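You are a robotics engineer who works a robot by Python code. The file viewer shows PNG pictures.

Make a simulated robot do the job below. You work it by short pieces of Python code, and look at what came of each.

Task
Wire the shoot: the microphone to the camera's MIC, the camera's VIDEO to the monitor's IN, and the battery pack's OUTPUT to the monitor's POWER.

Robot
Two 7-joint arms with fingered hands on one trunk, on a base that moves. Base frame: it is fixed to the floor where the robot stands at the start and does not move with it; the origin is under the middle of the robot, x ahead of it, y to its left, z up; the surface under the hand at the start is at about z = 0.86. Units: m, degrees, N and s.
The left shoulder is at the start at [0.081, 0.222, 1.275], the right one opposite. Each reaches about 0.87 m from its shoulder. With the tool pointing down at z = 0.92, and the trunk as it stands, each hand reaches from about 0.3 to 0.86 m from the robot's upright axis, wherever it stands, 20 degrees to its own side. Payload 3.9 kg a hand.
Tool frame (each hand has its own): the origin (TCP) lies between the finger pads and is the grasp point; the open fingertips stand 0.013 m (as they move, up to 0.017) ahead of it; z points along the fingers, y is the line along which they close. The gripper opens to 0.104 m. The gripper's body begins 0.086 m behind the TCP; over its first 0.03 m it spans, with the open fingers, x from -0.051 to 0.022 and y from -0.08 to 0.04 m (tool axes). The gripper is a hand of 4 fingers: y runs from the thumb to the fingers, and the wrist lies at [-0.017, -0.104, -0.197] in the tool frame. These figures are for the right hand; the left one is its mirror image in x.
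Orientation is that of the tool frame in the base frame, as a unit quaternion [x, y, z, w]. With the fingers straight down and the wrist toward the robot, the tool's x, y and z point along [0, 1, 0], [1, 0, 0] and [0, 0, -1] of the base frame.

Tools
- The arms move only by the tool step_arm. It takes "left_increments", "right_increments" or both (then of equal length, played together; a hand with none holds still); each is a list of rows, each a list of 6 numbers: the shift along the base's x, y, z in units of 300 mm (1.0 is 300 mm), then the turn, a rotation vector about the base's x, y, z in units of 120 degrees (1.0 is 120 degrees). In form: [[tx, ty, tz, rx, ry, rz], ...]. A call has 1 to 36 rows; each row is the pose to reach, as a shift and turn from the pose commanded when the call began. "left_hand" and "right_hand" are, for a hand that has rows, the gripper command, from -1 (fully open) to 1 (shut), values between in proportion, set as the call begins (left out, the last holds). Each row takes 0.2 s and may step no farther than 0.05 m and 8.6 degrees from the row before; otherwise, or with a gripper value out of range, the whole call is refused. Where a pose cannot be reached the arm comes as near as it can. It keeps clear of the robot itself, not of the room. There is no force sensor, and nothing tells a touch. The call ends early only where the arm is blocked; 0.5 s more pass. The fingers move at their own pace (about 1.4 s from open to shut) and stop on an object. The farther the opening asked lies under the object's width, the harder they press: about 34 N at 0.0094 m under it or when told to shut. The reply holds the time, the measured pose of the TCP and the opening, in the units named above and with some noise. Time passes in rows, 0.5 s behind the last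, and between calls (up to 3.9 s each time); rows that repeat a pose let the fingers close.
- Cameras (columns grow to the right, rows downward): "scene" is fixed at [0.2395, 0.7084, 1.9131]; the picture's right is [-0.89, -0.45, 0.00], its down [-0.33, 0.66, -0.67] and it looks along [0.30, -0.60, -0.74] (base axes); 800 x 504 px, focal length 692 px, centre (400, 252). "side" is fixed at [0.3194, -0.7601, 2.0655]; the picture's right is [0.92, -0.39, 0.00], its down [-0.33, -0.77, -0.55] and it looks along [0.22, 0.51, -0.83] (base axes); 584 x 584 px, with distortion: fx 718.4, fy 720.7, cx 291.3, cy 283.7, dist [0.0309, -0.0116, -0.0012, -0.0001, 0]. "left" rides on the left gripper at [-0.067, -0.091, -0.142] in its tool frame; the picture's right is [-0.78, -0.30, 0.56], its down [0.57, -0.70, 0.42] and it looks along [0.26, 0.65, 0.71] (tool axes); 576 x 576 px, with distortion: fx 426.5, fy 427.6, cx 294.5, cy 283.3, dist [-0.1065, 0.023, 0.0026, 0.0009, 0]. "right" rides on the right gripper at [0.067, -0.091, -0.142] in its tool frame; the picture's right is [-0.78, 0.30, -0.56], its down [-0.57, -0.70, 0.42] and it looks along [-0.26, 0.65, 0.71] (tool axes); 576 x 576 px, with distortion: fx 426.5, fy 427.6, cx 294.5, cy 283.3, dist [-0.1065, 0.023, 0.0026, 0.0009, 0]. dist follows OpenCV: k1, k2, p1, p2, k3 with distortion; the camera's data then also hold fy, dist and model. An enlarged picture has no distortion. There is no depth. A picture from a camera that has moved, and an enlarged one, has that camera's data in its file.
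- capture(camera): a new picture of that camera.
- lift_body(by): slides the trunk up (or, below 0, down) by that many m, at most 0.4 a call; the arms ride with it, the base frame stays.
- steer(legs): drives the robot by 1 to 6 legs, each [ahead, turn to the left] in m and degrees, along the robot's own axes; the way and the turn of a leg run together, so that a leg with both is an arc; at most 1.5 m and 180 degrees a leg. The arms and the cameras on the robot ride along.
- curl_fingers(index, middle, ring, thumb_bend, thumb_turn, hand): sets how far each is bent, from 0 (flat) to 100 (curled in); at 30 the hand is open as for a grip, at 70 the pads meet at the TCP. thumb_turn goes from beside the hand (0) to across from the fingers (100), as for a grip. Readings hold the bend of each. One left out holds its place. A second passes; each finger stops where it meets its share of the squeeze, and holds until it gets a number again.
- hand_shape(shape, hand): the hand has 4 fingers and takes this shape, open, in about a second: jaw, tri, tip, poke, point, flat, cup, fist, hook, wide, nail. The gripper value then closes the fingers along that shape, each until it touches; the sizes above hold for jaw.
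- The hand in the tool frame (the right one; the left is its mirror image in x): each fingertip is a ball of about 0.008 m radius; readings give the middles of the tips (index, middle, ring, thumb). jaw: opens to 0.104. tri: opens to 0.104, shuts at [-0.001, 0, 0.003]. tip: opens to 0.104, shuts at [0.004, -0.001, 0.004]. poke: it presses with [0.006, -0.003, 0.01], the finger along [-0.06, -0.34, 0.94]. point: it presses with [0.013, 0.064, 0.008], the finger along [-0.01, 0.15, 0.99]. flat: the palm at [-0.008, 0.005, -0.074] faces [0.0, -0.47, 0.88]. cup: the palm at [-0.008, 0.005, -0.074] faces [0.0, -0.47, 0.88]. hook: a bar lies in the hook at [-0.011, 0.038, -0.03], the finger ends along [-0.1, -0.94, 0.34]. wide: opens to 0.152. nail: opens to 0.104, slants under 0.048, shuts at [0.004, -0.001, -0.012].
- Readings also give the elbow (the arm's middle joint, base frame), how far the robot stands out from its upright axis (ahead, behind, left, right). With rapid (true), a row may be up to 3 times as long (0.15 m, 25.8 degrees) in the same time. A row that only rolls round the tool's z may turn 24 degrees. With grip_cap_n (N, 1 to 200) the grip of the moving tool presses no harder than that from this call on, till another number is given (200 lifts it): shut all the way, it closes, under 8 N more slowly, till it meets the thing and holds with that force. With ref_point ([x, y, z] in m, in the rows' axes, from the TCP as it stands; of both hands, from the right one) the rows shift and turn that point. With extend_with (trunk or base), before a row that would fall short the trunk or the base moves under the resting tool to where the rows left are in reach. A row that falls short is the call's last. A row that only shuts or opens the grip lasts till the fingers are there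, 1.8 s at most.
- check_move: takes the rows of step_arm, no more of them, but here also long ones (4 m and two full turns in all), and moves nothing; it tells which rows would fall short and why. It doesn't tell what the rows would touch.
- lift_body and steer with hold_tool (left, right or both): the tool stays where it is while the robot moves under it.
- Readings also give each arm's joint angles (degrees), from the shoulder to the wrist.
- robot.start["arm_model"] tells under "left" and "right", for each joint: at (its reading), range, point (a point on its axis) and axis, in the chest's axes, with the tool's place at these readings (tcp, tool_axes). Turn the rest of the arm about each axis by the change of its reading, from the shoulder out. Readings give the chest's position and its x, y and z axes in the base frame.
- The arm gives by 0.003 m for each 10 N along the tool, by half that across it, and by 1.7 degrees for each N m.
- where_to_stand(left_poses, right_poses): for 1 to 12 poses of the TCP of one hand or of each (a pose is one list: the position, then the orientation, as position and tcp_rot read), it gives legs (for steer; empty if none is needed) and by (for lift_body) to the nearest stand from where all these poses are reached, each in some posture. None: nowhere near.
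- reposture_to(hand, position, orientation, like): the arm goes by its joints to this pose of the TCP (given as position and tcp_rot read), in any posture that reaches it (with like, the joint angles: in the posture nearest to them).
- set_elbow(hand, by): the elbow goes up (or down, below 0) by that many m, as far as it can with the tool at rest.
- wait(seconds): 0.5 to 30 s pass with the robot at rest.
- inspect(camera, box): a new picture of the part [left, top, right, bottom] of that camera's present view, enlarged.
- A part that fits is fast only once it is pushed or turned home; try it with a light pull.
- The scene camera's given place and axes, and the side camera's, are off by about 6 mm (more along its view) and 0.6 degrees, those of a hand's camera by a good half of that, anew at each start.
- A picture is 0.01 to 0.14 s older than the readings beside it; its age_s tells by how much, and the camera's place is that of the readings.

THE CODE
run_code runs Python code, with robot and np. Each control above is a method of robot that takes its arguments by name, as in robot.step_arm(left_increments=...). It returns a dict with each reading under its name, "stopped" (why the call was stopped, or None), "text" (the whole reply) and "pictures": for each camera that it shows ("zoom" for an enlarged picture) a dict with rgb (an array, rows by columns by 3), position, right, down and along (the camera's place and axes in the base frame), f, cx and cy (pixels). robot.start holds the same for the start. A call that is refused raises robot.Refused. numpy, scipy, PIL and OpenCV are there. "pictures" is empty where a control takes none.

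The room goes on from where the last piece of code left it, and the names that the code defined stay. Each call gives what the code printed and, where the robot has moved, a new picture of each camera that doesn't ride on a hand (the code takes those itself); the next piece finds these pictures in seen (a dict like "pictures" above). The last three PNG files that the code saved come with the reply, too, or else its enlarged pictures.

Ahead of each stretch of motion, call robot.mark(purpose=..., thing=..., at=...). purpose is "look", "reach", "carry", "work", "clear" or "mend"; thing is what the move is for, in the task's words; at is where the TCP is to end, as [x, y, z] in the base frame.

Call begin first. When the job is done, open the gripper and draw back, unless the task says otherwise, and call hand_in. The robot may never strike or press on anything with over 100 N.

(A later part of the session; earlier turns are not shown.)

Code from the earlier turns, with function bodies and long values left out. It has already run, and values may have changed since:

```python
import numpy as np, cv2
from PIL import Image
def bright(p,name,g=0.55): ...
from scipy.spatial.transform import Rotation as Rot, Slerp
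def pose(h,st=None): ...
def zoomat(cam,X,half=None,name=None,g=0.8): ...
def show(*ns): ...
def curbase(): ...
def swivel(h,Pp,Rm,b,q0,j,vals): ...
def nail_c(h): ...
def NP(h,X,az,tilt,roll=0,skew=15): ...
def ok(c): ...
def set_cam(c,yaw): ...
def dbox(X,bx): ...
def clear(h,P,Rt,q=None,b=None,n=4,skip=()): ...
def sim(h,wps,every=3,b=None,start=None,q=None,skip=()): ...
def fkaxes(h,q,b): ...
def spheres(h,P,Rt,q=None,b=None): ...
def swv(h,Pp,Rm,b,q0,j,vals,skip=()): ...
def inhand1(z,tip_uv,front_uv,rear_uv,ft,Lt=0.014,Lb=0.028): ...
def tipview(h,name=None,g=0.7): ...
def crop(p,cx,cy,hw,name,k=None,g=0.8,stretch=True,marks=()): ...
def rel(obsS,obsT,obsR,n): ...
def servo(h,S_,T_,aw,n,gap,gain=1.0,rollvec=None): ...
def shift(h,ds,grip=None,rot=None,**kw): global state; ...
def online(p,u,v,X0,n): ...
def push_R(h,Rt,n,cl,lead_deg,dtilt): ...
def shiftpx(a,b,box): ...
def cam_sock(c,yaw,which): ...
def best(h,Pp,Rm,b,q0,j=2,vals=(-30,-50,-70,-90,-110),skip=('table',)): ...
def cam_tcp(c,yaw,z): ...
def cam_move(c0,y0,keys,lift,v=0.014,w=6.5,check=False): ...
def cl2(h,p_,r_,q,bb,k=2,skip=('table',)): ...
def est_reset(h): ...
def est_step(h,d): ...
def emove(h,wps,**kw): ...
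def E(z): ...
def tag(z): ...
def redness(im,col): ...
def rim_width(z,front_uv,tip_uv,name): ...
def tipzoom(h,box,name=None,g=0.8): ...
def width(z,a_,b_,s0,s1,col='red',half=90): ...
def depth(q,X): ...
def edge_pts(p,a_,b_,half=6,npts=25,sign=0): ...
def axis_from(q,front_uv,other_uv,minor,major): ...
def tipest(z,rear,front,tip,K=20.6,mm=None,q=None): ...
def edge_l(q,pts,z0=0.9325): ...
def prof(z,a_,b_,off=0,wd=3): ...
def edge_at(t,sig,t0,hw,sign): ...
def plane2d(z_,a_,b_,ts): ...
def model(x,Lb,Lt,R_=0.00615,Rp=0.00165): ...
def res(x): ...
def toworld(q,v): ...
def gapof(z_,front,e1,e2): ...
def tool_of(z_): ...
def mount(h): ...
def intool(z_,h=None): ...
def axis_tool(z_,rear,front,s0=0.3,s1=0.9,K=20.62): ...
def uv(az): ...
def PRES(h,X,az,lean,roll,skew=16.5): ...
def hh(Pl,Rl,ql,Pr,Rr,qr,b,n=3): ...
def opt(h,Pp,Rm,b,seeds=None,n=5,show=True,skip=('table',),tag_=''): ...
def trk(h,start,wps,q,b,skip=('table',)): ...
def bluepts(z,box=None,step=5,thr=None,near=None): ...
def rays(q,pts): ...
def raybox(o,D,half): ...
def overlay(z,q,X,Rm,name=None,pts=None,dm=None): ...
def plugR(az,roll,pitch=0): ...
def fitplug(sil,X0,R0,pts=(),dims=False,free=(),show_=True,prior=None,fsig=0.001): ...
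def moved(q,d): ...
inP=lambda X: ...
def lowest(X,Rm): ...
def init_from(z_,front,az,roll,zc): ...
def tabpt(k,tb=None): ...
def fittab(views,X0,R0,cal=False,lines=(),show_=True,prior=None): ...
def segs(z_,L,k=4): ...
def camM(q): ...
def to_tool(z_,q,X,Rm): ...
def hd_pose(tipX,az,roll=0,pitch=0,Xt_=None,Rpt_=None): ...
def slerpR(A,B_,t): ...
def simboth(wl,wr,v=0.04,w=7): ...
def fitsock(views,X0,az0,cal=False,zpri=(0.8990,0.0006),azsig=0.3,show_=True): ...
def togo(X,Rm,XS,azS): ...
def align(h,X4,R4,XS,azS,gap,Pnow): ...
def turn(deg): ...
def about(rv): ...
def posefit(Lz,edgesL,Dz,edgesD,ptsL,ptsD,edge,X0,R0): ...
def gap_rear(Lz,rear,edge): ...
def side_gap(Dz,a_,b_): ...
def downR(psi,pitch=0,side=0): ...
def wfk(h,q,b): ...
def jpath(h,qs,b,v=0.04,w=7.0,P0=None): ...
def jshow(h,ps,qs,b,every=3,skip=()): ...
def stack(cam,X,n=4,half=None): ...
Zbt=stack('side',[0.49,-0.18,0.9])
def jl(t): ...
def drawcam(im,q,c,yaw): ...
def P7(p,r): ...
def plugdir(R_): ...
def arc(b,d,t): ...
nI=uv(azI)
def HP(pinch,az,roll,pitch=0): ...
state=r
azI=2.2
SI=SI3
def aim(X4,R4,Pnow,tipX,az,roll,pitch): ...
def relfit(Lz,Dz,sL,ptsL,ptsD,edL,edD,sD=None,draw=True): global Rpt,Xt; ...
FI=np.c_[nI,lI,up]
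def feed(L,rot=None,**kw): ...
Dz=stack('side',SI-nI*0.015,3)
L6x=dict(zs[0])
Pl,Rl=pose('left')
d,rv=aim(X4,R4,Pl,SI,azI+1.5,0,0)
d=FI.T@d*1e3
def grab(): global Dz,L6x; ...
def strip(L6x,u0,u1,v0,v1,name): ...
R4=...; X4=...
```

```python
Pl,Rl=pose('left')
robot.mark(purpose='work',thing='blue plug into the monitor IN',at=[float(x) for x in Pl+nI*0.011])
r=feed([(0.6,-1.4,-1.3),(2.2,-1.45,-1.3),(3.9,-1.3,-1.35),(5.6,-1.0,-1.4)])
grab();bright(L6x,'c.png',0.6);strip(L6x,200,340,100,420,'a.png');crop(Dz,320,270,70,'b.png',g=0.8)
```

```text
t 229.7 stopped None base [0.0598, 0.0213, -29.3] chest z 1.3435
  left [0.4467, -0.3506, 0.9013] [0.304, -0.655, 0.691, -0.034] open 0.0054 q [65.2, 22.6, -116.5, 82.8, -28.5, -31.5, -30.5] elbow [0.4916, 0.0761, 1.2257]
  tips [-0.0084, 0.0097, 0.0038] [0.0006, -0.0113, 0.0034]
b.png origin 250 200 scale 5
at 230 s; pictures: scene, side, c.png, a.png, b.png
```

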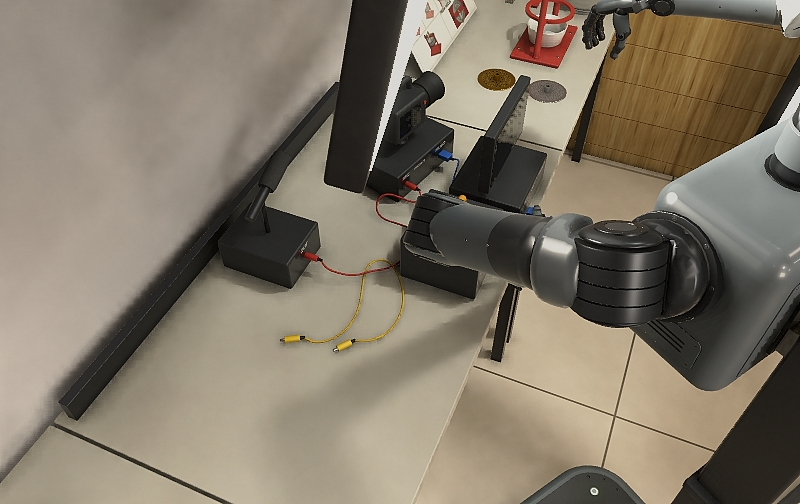

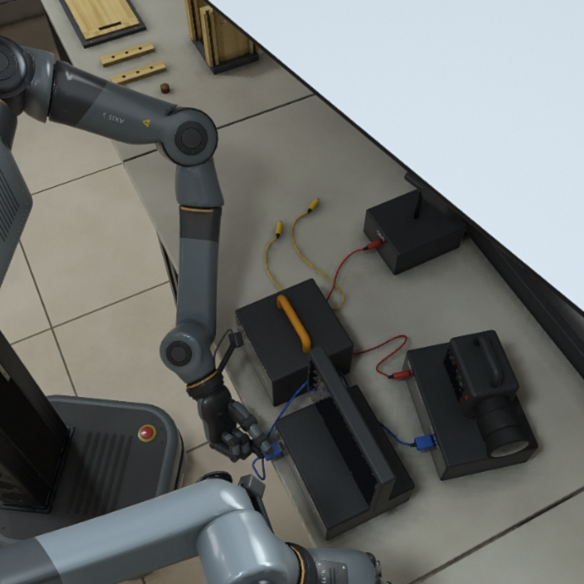

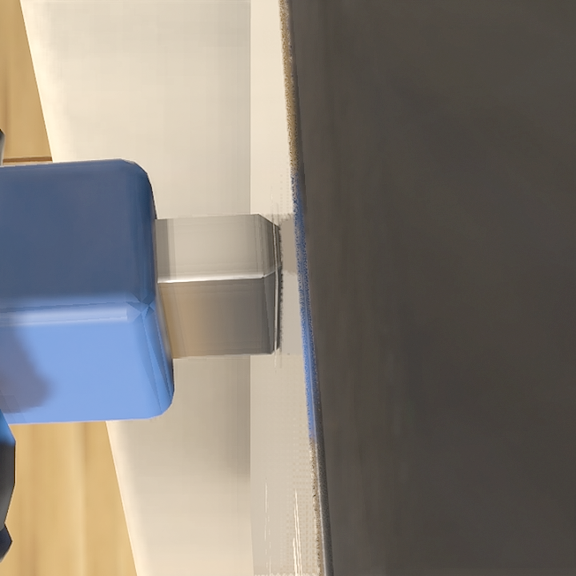

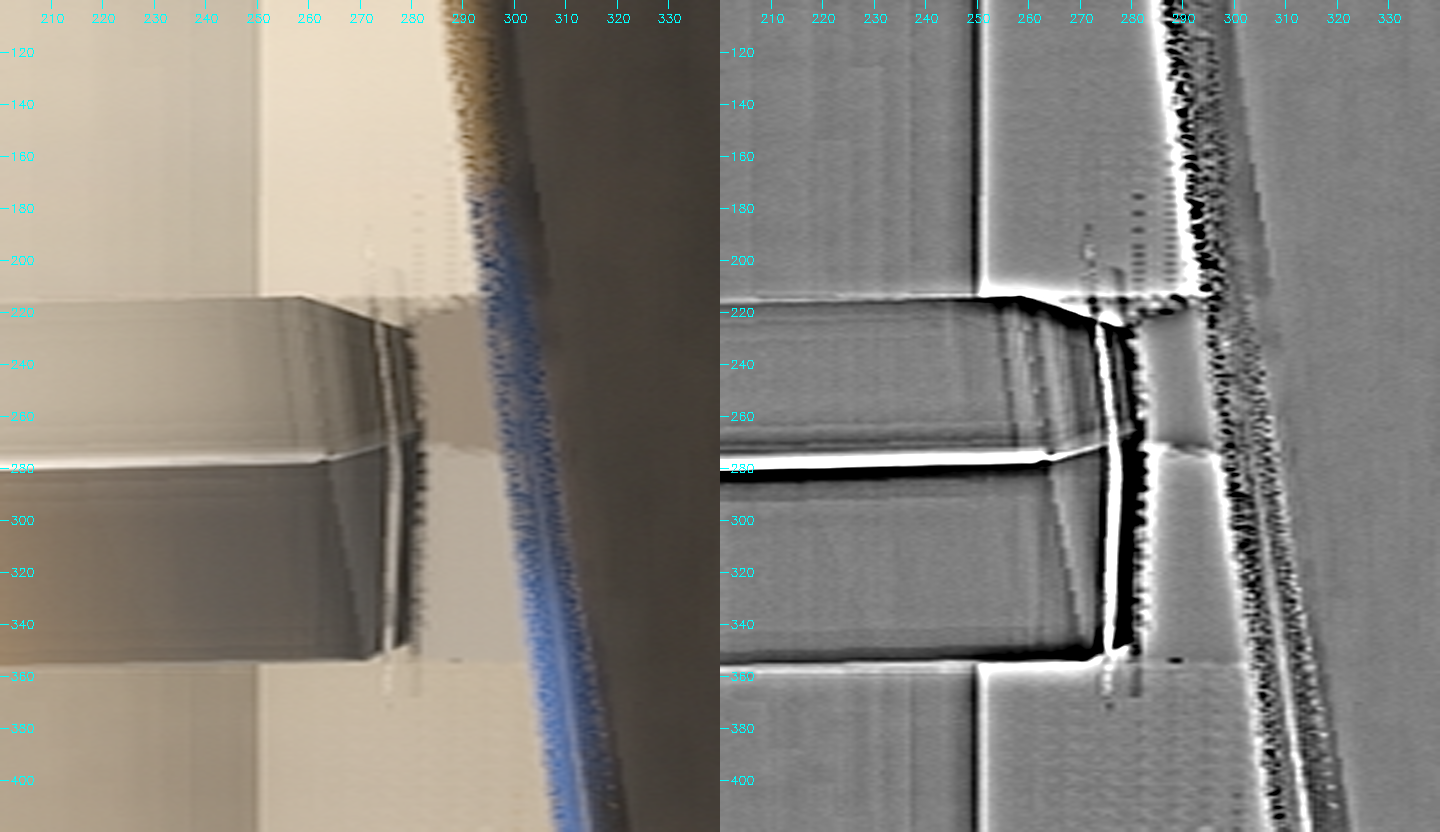

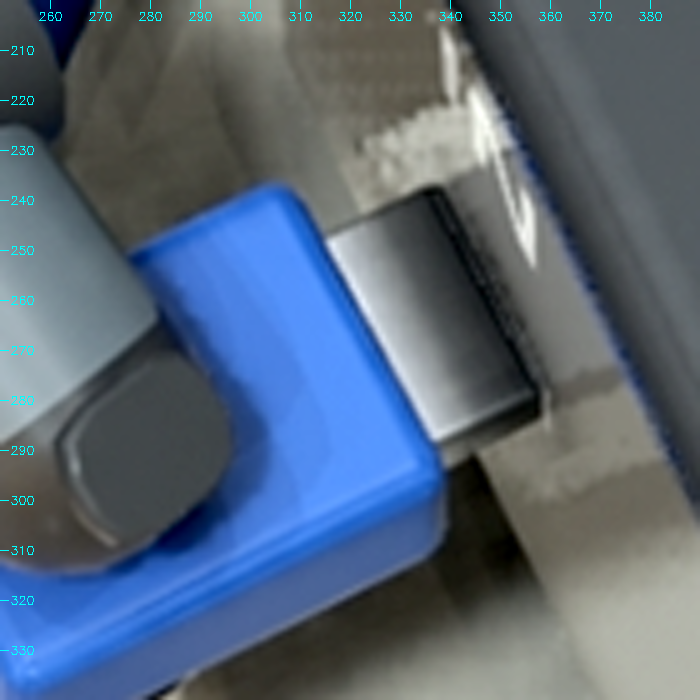

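```python
def feedp(L,rots,**kw):
    Pl,Rl=pose('left');ft=np.array(state['left_fingertips']);a_=Rl@(ft[0]+ft[3])/2
    return shift('left',[FI@np.array(x)*1e-3+a_-Rot.from_rotvec(np.radians(FI@np.array(r_,float))).apply(a_) for x,r_ in zip(L,rots)],rot=[FI@np.array(r_,float) for r_ in rots],**kw)
r=feedp([(1.5,0.2,0),(3,0.5,0),(4.5,0.8,0),(6,1.0,0)],[(0,0,0),(0,0,1),(0,0,3),(0,0,5)])
grab();Lz=tipzoom('left',[256,285,400,429],'a.png',0.6);crop(Dz,320,270,70,'b.png',g=0.8)
```

```text
t 230.8 stopped None base [0.0598, 0.0213, -29.3] chest z 1.3413
  left [0.4483, -0.3508, 0.9012] [0.332, -0.645, 0.685, -0.061] open 0.0037 q [65.4, 20.9, -117.0, 83.4, -22.4, -36.4, -31.9] elbow [0.4855, 0.0722, 1.2279]
  tips [-0.0084, 0.0097, 0.0038] [0.0042, -0.0091, 0.0023]
b.png origin 250 200 scale 5
at 231 s; pictures: scene, side, a.png, b.png
```

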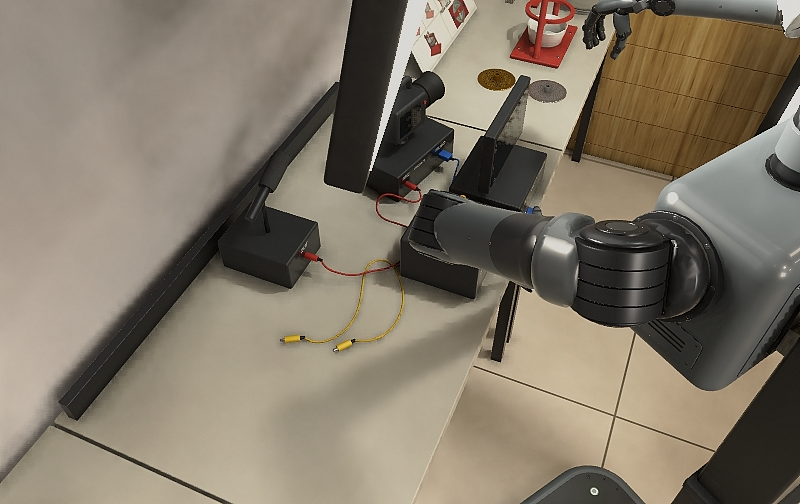

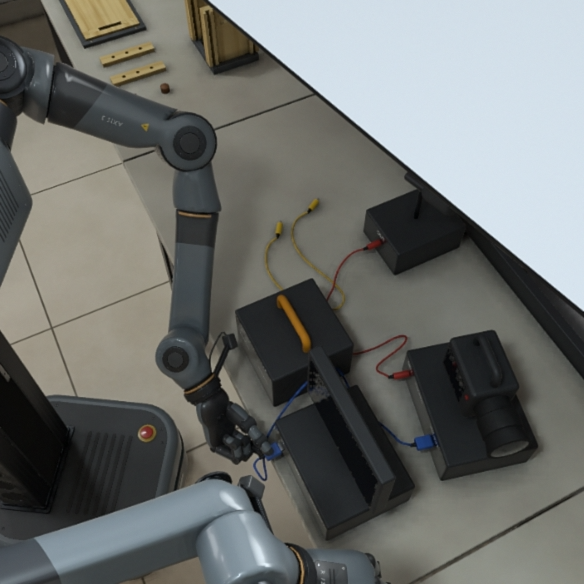

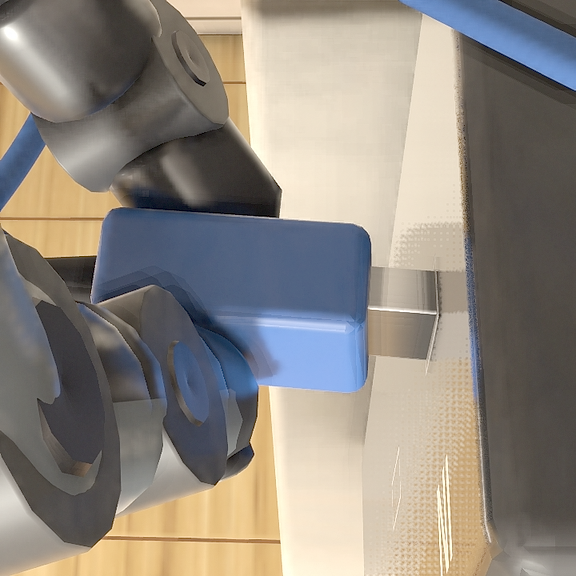

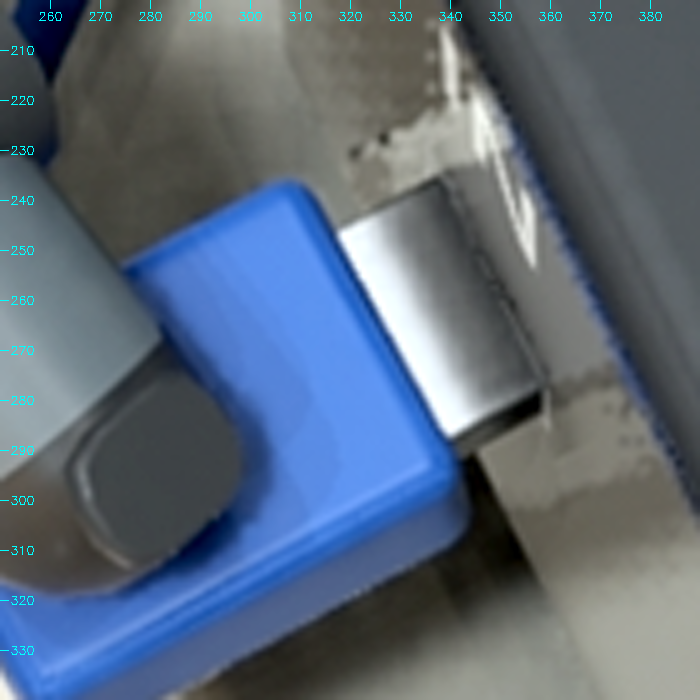

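```python
crop(Lz,400,310,80,'c.png',g=0.9)
X4,R4=relfit(Lz,Dz,{'-+':(427,375),'++':(439.3,316)},
 {'B+-':(370.5,267),'B++':(368,309),'B-+':(368.5,355)},{'B++':(317.7,246),'B-+':(339.5,287.5)},
 [((135,208.5),(345,222)),((265,384.5),(345,391)),((102,228),(94,288))],[((277,251.5),(298,238.5)),((295,339),(335,315))])
```

```text
c.png origin 320 230 scale 4
 camera shift [ 0.21  1.24 -0.19] rms 0.56
shoulder [ 0.4706 -0.3505  0.8992] az 6.0 pitch 5.7 roll 0.8 rms 0.9 shifts [[0.1, -0.2, -0.0], [-0.1, 0.2, 0.0]] 
to go n,l,z [-2.52 -0.16 -0.6 ]
tilt 25.9 tips in plug frame [[-17.2, 3.7, -10.1], [-19.2, 2.3, 12.5]] axis at the pinch (n,l,z) [-25.7  -1.7  -2.2]
at 231 s; pictures: c.png, a.png, b.png
```

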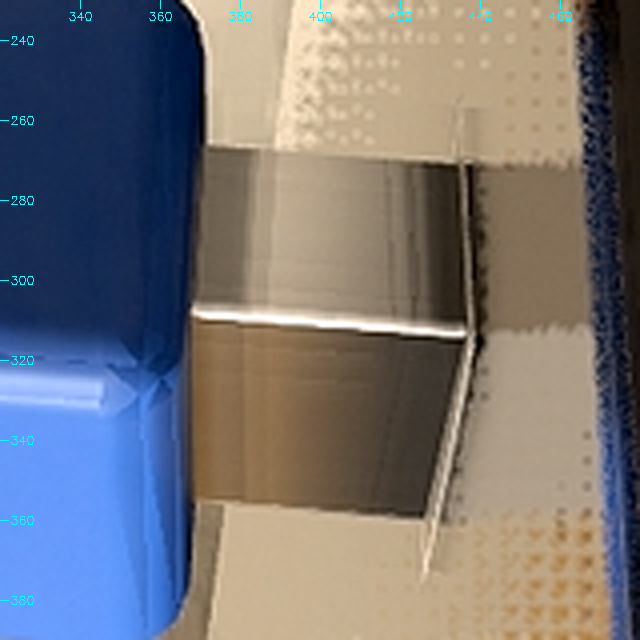

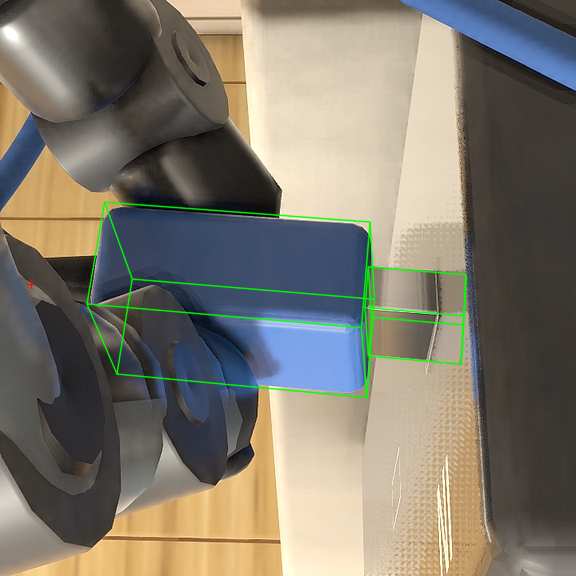

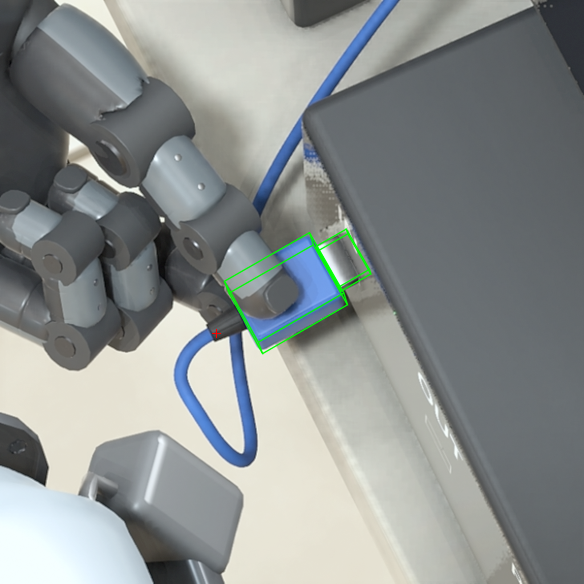

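```python
r=feedp([(0,0.8,1.2),(0.5,1.7,2.5),(2,1.9,2.9),(3.5,2.0,3.1)],[(0,2,0),(0,4,0),(0,4,0),(0,4,0)])
grab();Lz=tipzoom('left',[256,285,400,429],'a.png',0.6);crop(Dz,320,270,70,'b.png',g=0.8);crop(Lz,390,300,90,'c.png',g=0.9)
```

```text
t 231.8 stopped None base [0.0599, 0.0213, -29.3] chest z 1.3424
  left [0.4501, -0.3479, 0.9025] [0.359, -0.644, 0.675, -0.037] open 0.0035 q [65.1, 23.2, -115.3, 84.7, -23.3, -32.9, -29.8] elbow [0.4916, 0.0815, 1.226]
  tips [-0.0084, 0.0105, 0.0038] [0.0037, -0.0082, 0.0018]
b.png origin 250 200 scale 5
c.png origin 300 210 scale 4
at 232 s; pictures: scene, side, a.png, b.png, c.png
```

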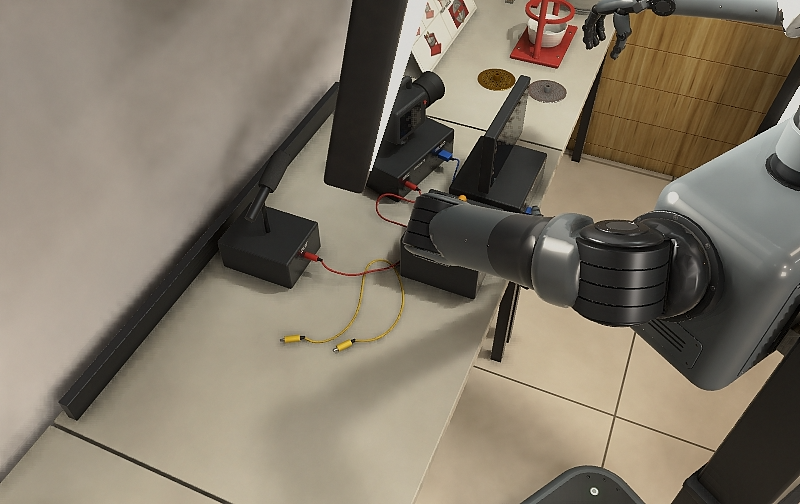

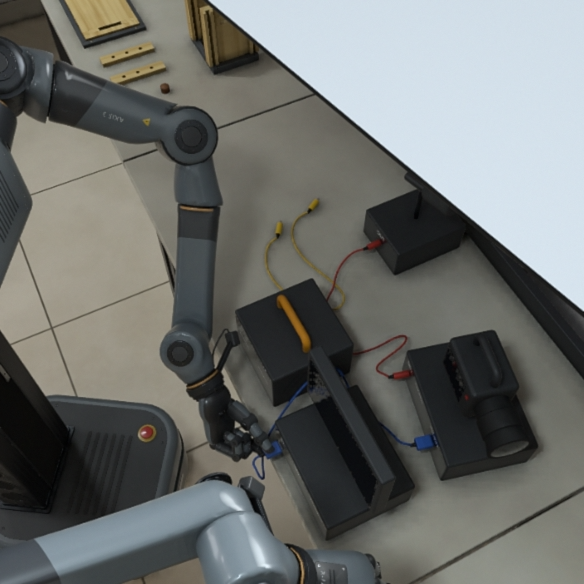

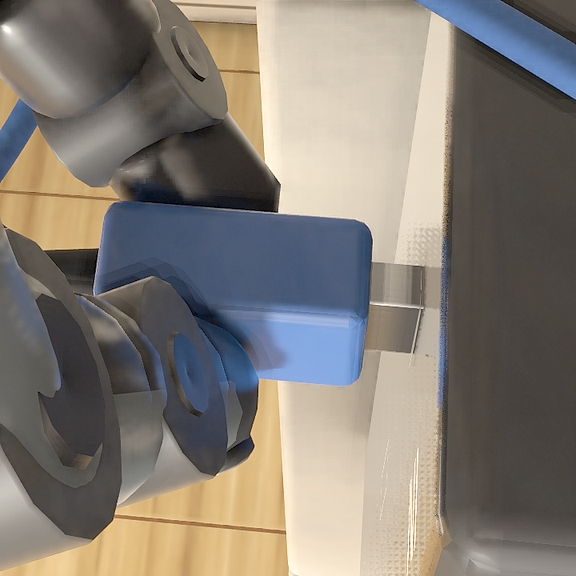

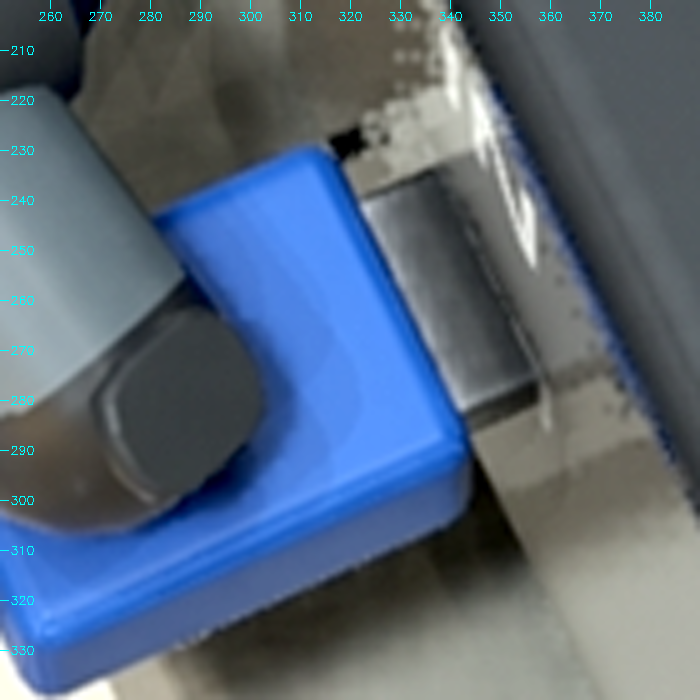

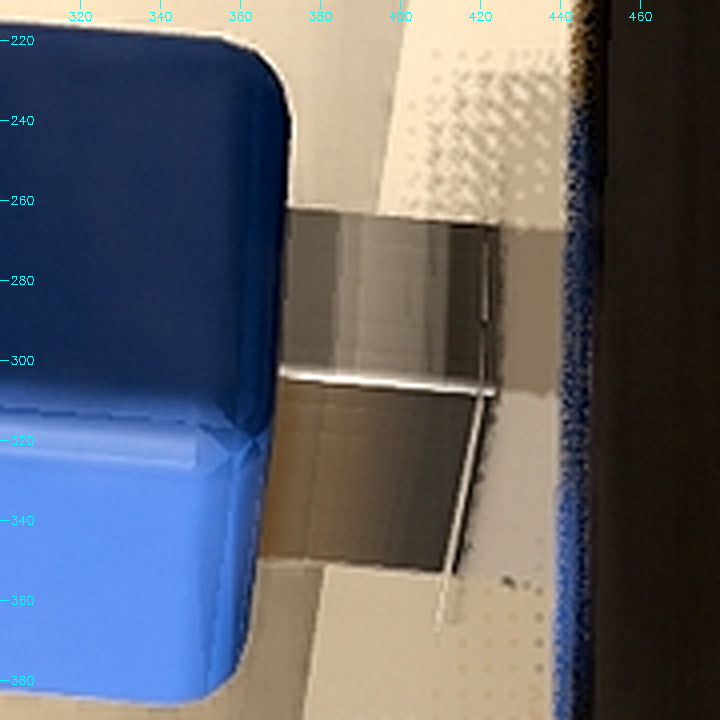

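```python
X4,R4=relfit(Lz,Dz,{'-+':(409,369),'++':(420.5,309)},
 {'B+-':(371.5,262),'B++':(369.5,303),'B-+':(364.5,349.5)},{'B++':(322,240.5),'B-+':(342.5,282.5)},
 [((135,202),(345,218)),((265,378.5),(338,385)),((103,222),(96,282))],[((283,242),(305,231)),((295,328),(335,308.5))],draw=False)
print(clear('left',*pose('left'),np.array(state['left_joint angles']),curbase(),3))
Dm0=zoomat('side',[0.56,-0.47,0.93])
```

```text
camera shift [-0.95  0.97 -0.32] rms 0.33
shoulder [ 0.472  -0.3498  0.8999] az 2.9 pitch 0.7 roll 1.4 rms 0.55 shifts [[0.1, -0.1, -0.0], [-0.1, 0.1, 0.0]] 
to go n,l,z [-4.03 -0.32 -0.48]
tilt 29.1 tips in plug frame [[-17.4, 2.6, -10.5], [-19.6, 1.9, 11.7]] axis at the pinch (n,l,z) [-24.4  -0.    0.1]
[(0.015, 'hcam', 'bat'), (0.021, 'idxpip', 'table'), (0.023, 'thumb', 'mon')]
at 232 s; pictures: 865_zoom.png
```

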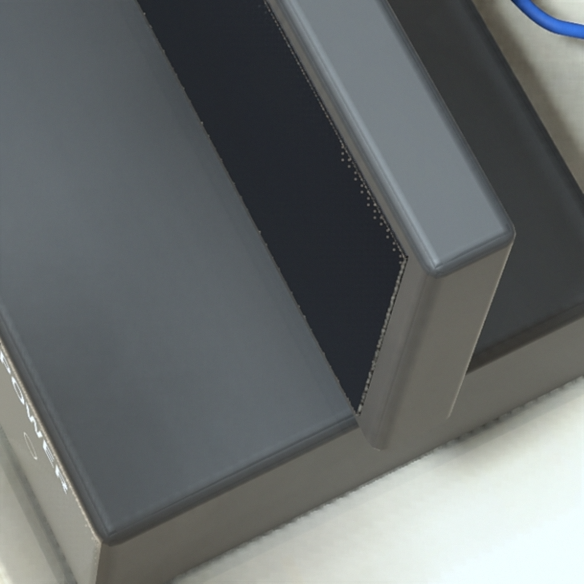

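```python
r=feedp([(1.6,0,0.2),(3.2,0,0.4),(4.8,0,0.6),(6.0,0,0.7)],[(0,0,0.3),(0,0,0.6),(0,0,1),(0,0,1)])
grab();Lz=tipzoom('left',[256,285,400,429],'a.png',0.6);crop(Dz,320,270,70,'b.png',g=0.8);crop(Lz,370,300,90,'c.png',g=0.9)
Dm1=zoomat('side',[0.56,-0.47,0.93]);print(shiftpx(Dm0,Dm1,(40,150,560,580)))
```

```text
t 232.8 stopped None base [0.0598, 0.0213, -29.3] chest z 1.3429
  left [0.452, -0.3474, 0.9047] [0.361, -0.643, 0.674, -0.042] open 0.0039 q [65.3, 23.1, -115.3, 84.7, -22.2, -33.3, -30.1] elbow [0.491, 0.0766, 1.2259]
  tips [-0.0084, 0.0105, 0.0038] [0.0037, -0.0082, 0.0018]
b.png origin 250 200 scale 5
c.png origin 280 210 scale 4
((0.011391781275563062, 0.026812853998563924), 0.8869279833978095)
at 233 s; pictures: scene, side, a.png, b.png, c.png
```

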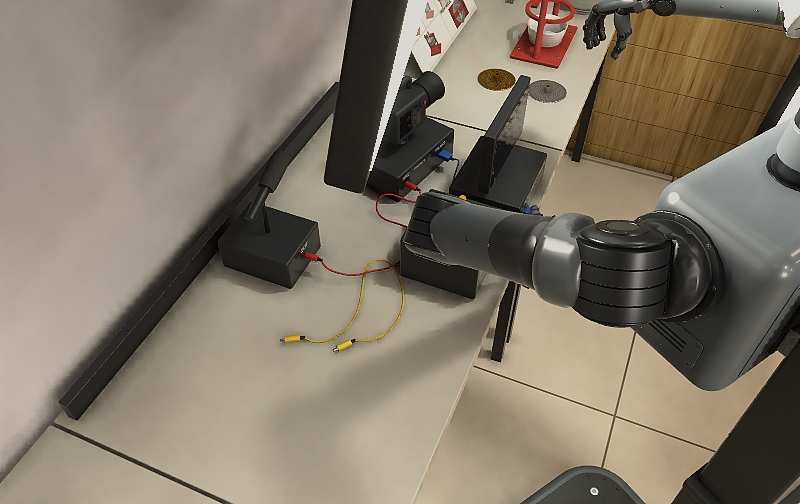

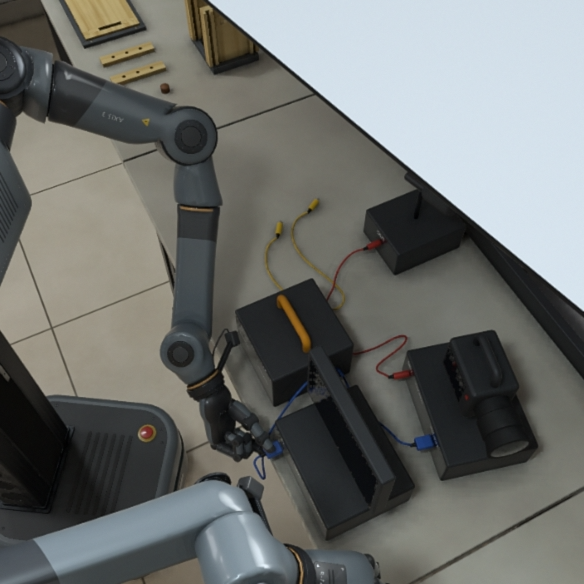

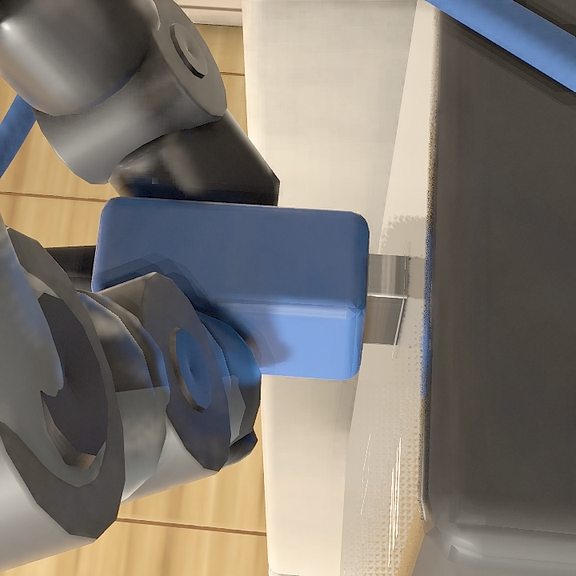

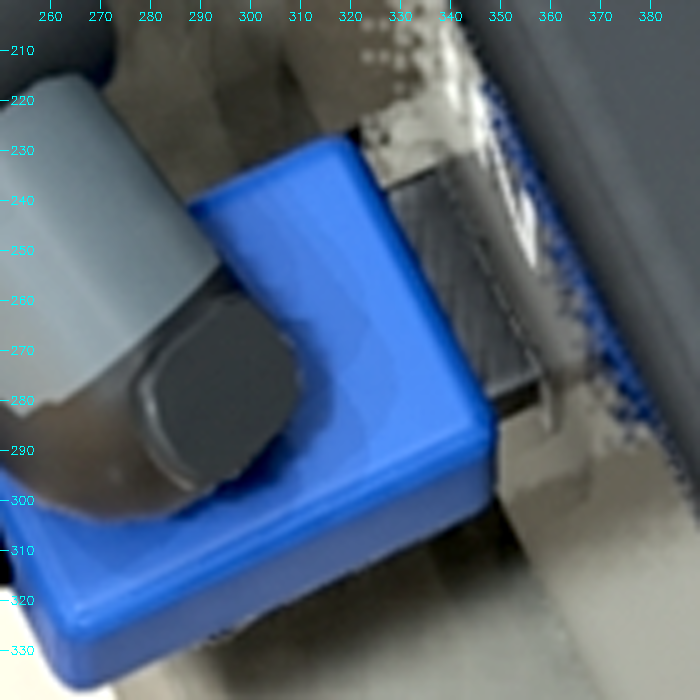

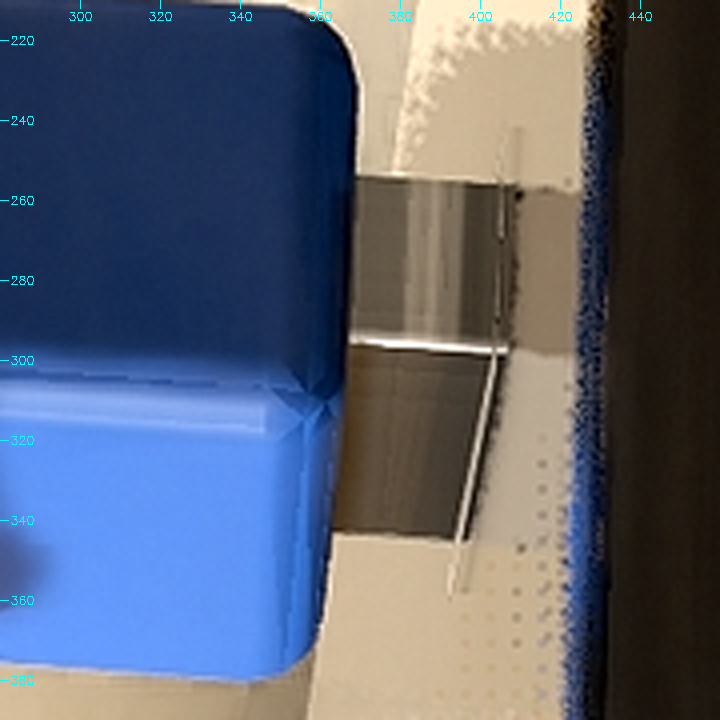

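```python
Pl,Rl=pose('left');sp=spheres('left',Pl,Rl,np.array(state['left_joint angles']),curbase());print({k:np.round(v[0],3) for k,v in sp.items()})
Dh=zoomat('side',[0.47,-0.19,0.96],name='a.png',g=0.6);bright(Dz,'b.png',0.6)
Zb2=stack('side',[0.49,-0.18,0.9],2);print('battery shift px',shiftpx(Zbt,Zb2,(300,200,580,580)))
X4,R4=relfit(Lz,Dz,{'-+':(393,360),'++':(404,299)},
 {'B+-':(368.7,253.5),'B++':(367,295),'B-+':(362.7,343)},{'B++':(327.5,238),'B-+':(347.5,279.5)},
 [((130,198),(345,210.5)),((268,375),(335,379.5)),((101,218),(94,278))],[((289,239.5),(310,228.5)),((299,326.5),(340,306))],draw=False)
print(state['left_fingertips'],state['left_bend'])
```

```text
{'wrist': array([ 0.375, -0.174,  1.023]), 'flange': array([ 0.39 , -0.234,  0.975]), 'heel': array([ 0.408, -0.255,  0.952]), 'palm': array([ 0.373, -0.275,  0.927]), 'knuck': array([ 0.399, -0.276,  0.882]), 'ringk': array([ 0.367, -0.298,  0.903]), 'hcam': array([ 0.458, -0.173,  0.97 ]), 'thumb': array([ 0.443, -0.297,  0.944]), 'ringpip': array([ 0.397, -0.342,  0.899]), 'idxpip': array([ 0.425, -0.318,  0.867]), 'elbow': array([0.49 , 0.08 , 1.228]), 'j6': array([ 0.399, -0.131,  0.975]), 'fore0.25': array([0.468, 0.027, 1.165]), 'fore0.50': array([ 0.445, -0.026,  1.102]), 'fore0.70': array([ 0.426, -0.068,  1.051]), 'fore0.85': array([ 0.413, -0.1  ,  1.013])}
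battery shift px ((0.03287087433676561, 0.02441062446175124), 0.7795857395286914)
 camera shift [0.2  0.94 0.15] rms 0.13
shoulder [ 0.4735 -0.3498  0.9   ] az 4.3 pitch 0.1 roll 1.0 rms 0.62 shifts [[0.1, -0.1, -0.0], [-0.1, 0.1, 0.0]] 
to go n,l,z [-5.53 -0.48 -0.47]
tilt 28.4 tips in plug frame [[-17.1, 2.8, -9.9], [-19.4, 1.9, 12.3]] axis at the pinch (n,l,z) [-22.9  -0.6   0.4]
[[-0.0084, 0.0105, 0.0038], [0.0105, -0.0018, -0.0572], [0.0295, -0.0042, -0.0645], [0.0037, -0.0082, 0.0018]] [67.0, 100.0, 100.0, 70.0, 100.0]
at 233 s; pictures: a.png, b.png
```

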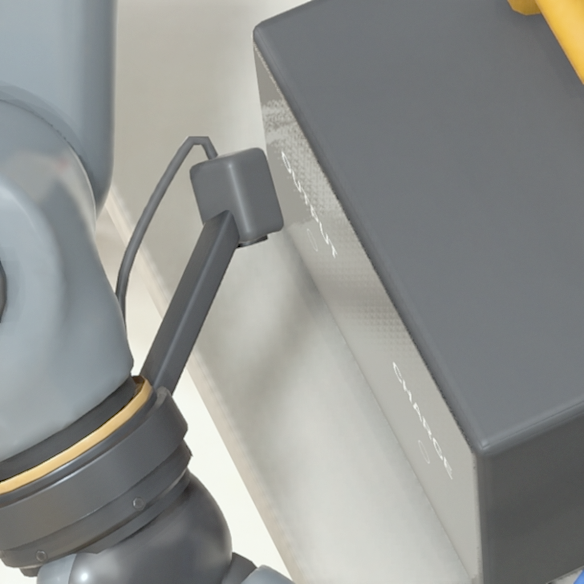

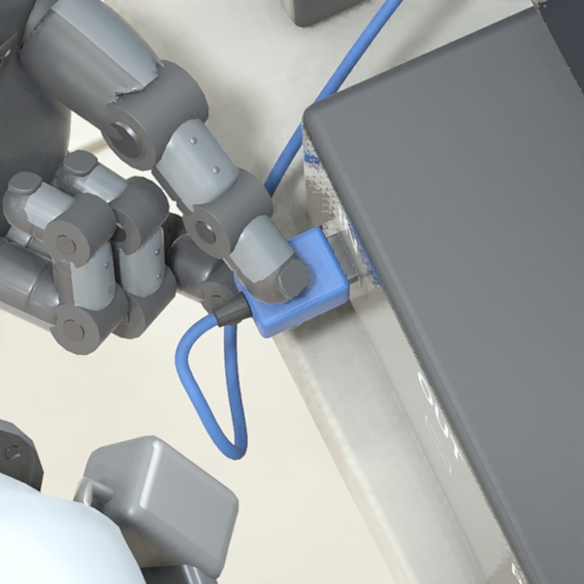

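```python
r=feedp([(0.6,1.2,-0.9),(1.3,0.6,0.3),(2.0,-0.5,-0.5),(2.7,0.8,-1.0),(3.4,0.8,0.2),(4.0,0.3,-0.4)],[(0,0,0)]*6)
grab();Lz=tipzoom('left',[256,285,400,429],'a.png',0.6);crop(Dz,320,270,70,'b.png',g=0.8);crop(Lz,370,300,90,'c.png',g=0.9)
Dm1=zoomat('side',[0.56,-0.47,0.93]);print(shiftpx(Dm0,Dm1,(40,150,560,580)))
```

```text
t 234.3 stopped None base [0.0598, 0.0213, -29.3] chest z 1.3429
  left [0.4572, -0.3476, 0.903] [0.361, -0.643, 0.674, -0.042] open 0.0039 q [65.2, 23.5, -115.1, 84.4, -22.7, -32.6, -29.9] elbow [0.4944, 0.0813, 1.229]
  tips [-0.0084, 0.0105, 0.0038] [0.0037, -0.0082, 0.0018]
b.png origin 250 200 scale 5
c.png origin 280 210 scale 4
((-0.9546237867380682, 0.017531865707326233), 0.5806854444276158)
at 234 s; pictures: scene, side, a.png, b.png, c.png
```

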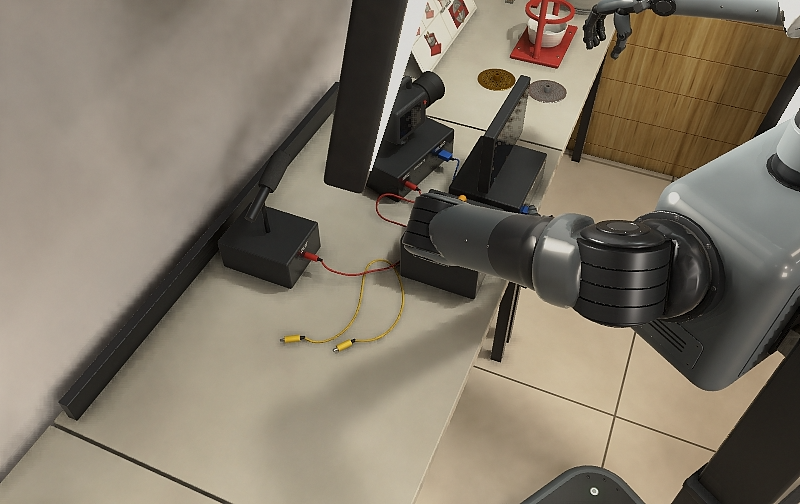

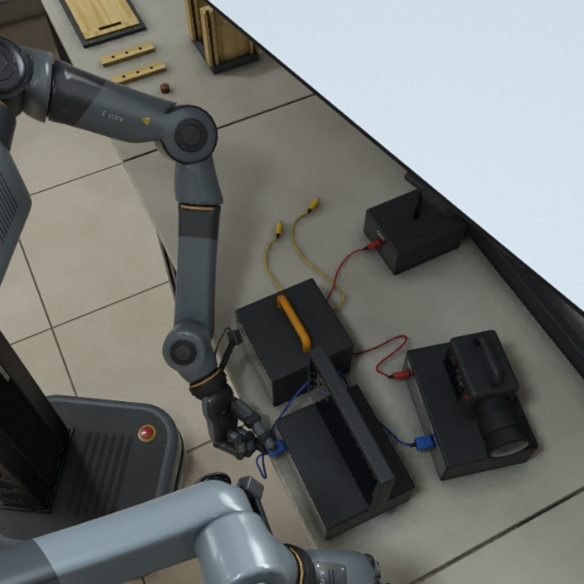

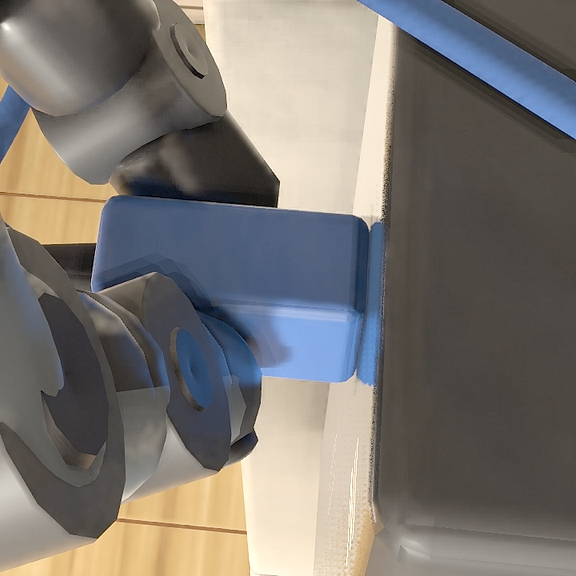

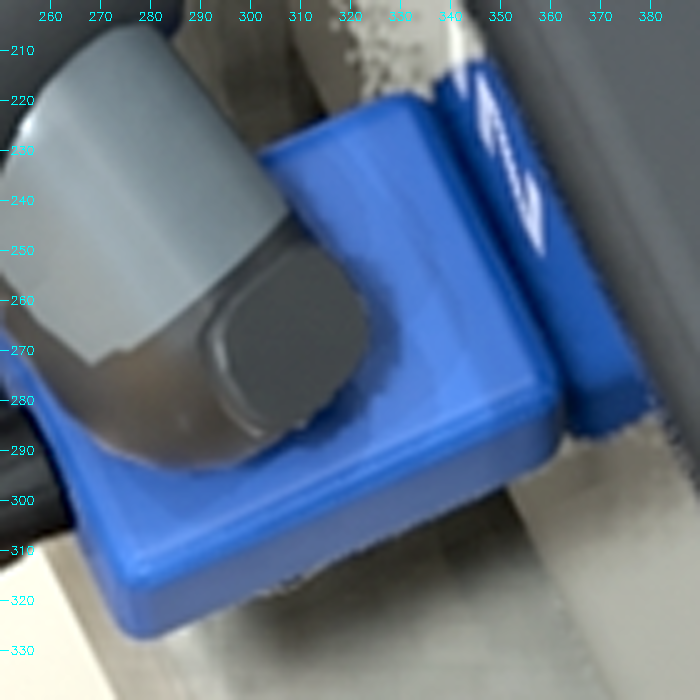

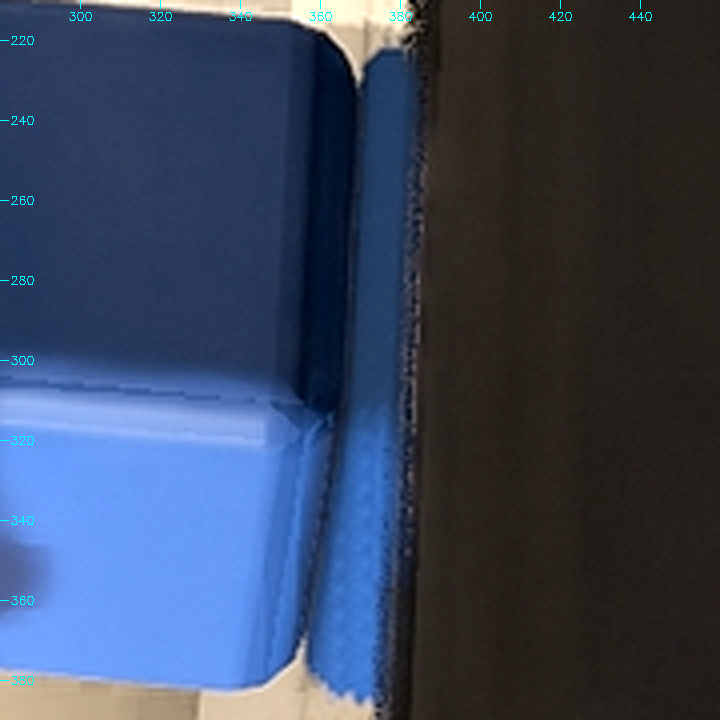

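```python
Pl,Rl=pose('left')
robot.mark(purpose='work',thing='light pull on the blue plug in IN',at=[float(x) for x in Pl-nI*0.003])
r=feed([(-3,-0.3,-0.6),(-6.5,-0.7,-1.4),(-9.5,-1.0,-2.0)])
Lz=tipzoom('left',[256,285,400,429],'a.png',0.6)
r=feed([(-1.8,0,0),(-3.6,0,0)],grip=1,grip_cap_n=6)
Lz2=tipzoom('left',[256,285,400,429],'b.png',0.6);Dz=stack('side',SI-nI*0.015,2);crop(Dz,320,270,70,'c.png',g=0.8)
```

```text
t 235.4 stopped None base [0.0599, 0.0212, -29.2] chest z 1.3425
  left [0.4556, -0.3492, 0.9029] [0.362, -0.64, 0.676, -0.049] open 0.0044 q [65.1, 22.6, -115.3, 84.2, -21.9, -34.1, -30.5] elbow [0.4889, 0.0791, 1.2264]
  tips [-0.0067, 0.0101, 0.0038] [0.0008, -0.009, 0.0031]
t 236.2 stopped None base [0.0599, 0.0213, -29.3] chest z 1.3428
  left [0.4541, -0.3476, 0.9014] [0.362, -0.64, 0.676, -0.05] open 0.0032 q [65.1, 22.4, -115.5, 84.4, -21.7, -34.7, -30.7] elbow [0.4886, 0.0779, 1.2252]
  tips [-0.0067, 0.0101, 0.0038] [0.0016, -0.0111, 0.0027]
c.png origin 250 200 scale 5
at 236 s; pictures: scene, side, a.png, b.png, c.png
```

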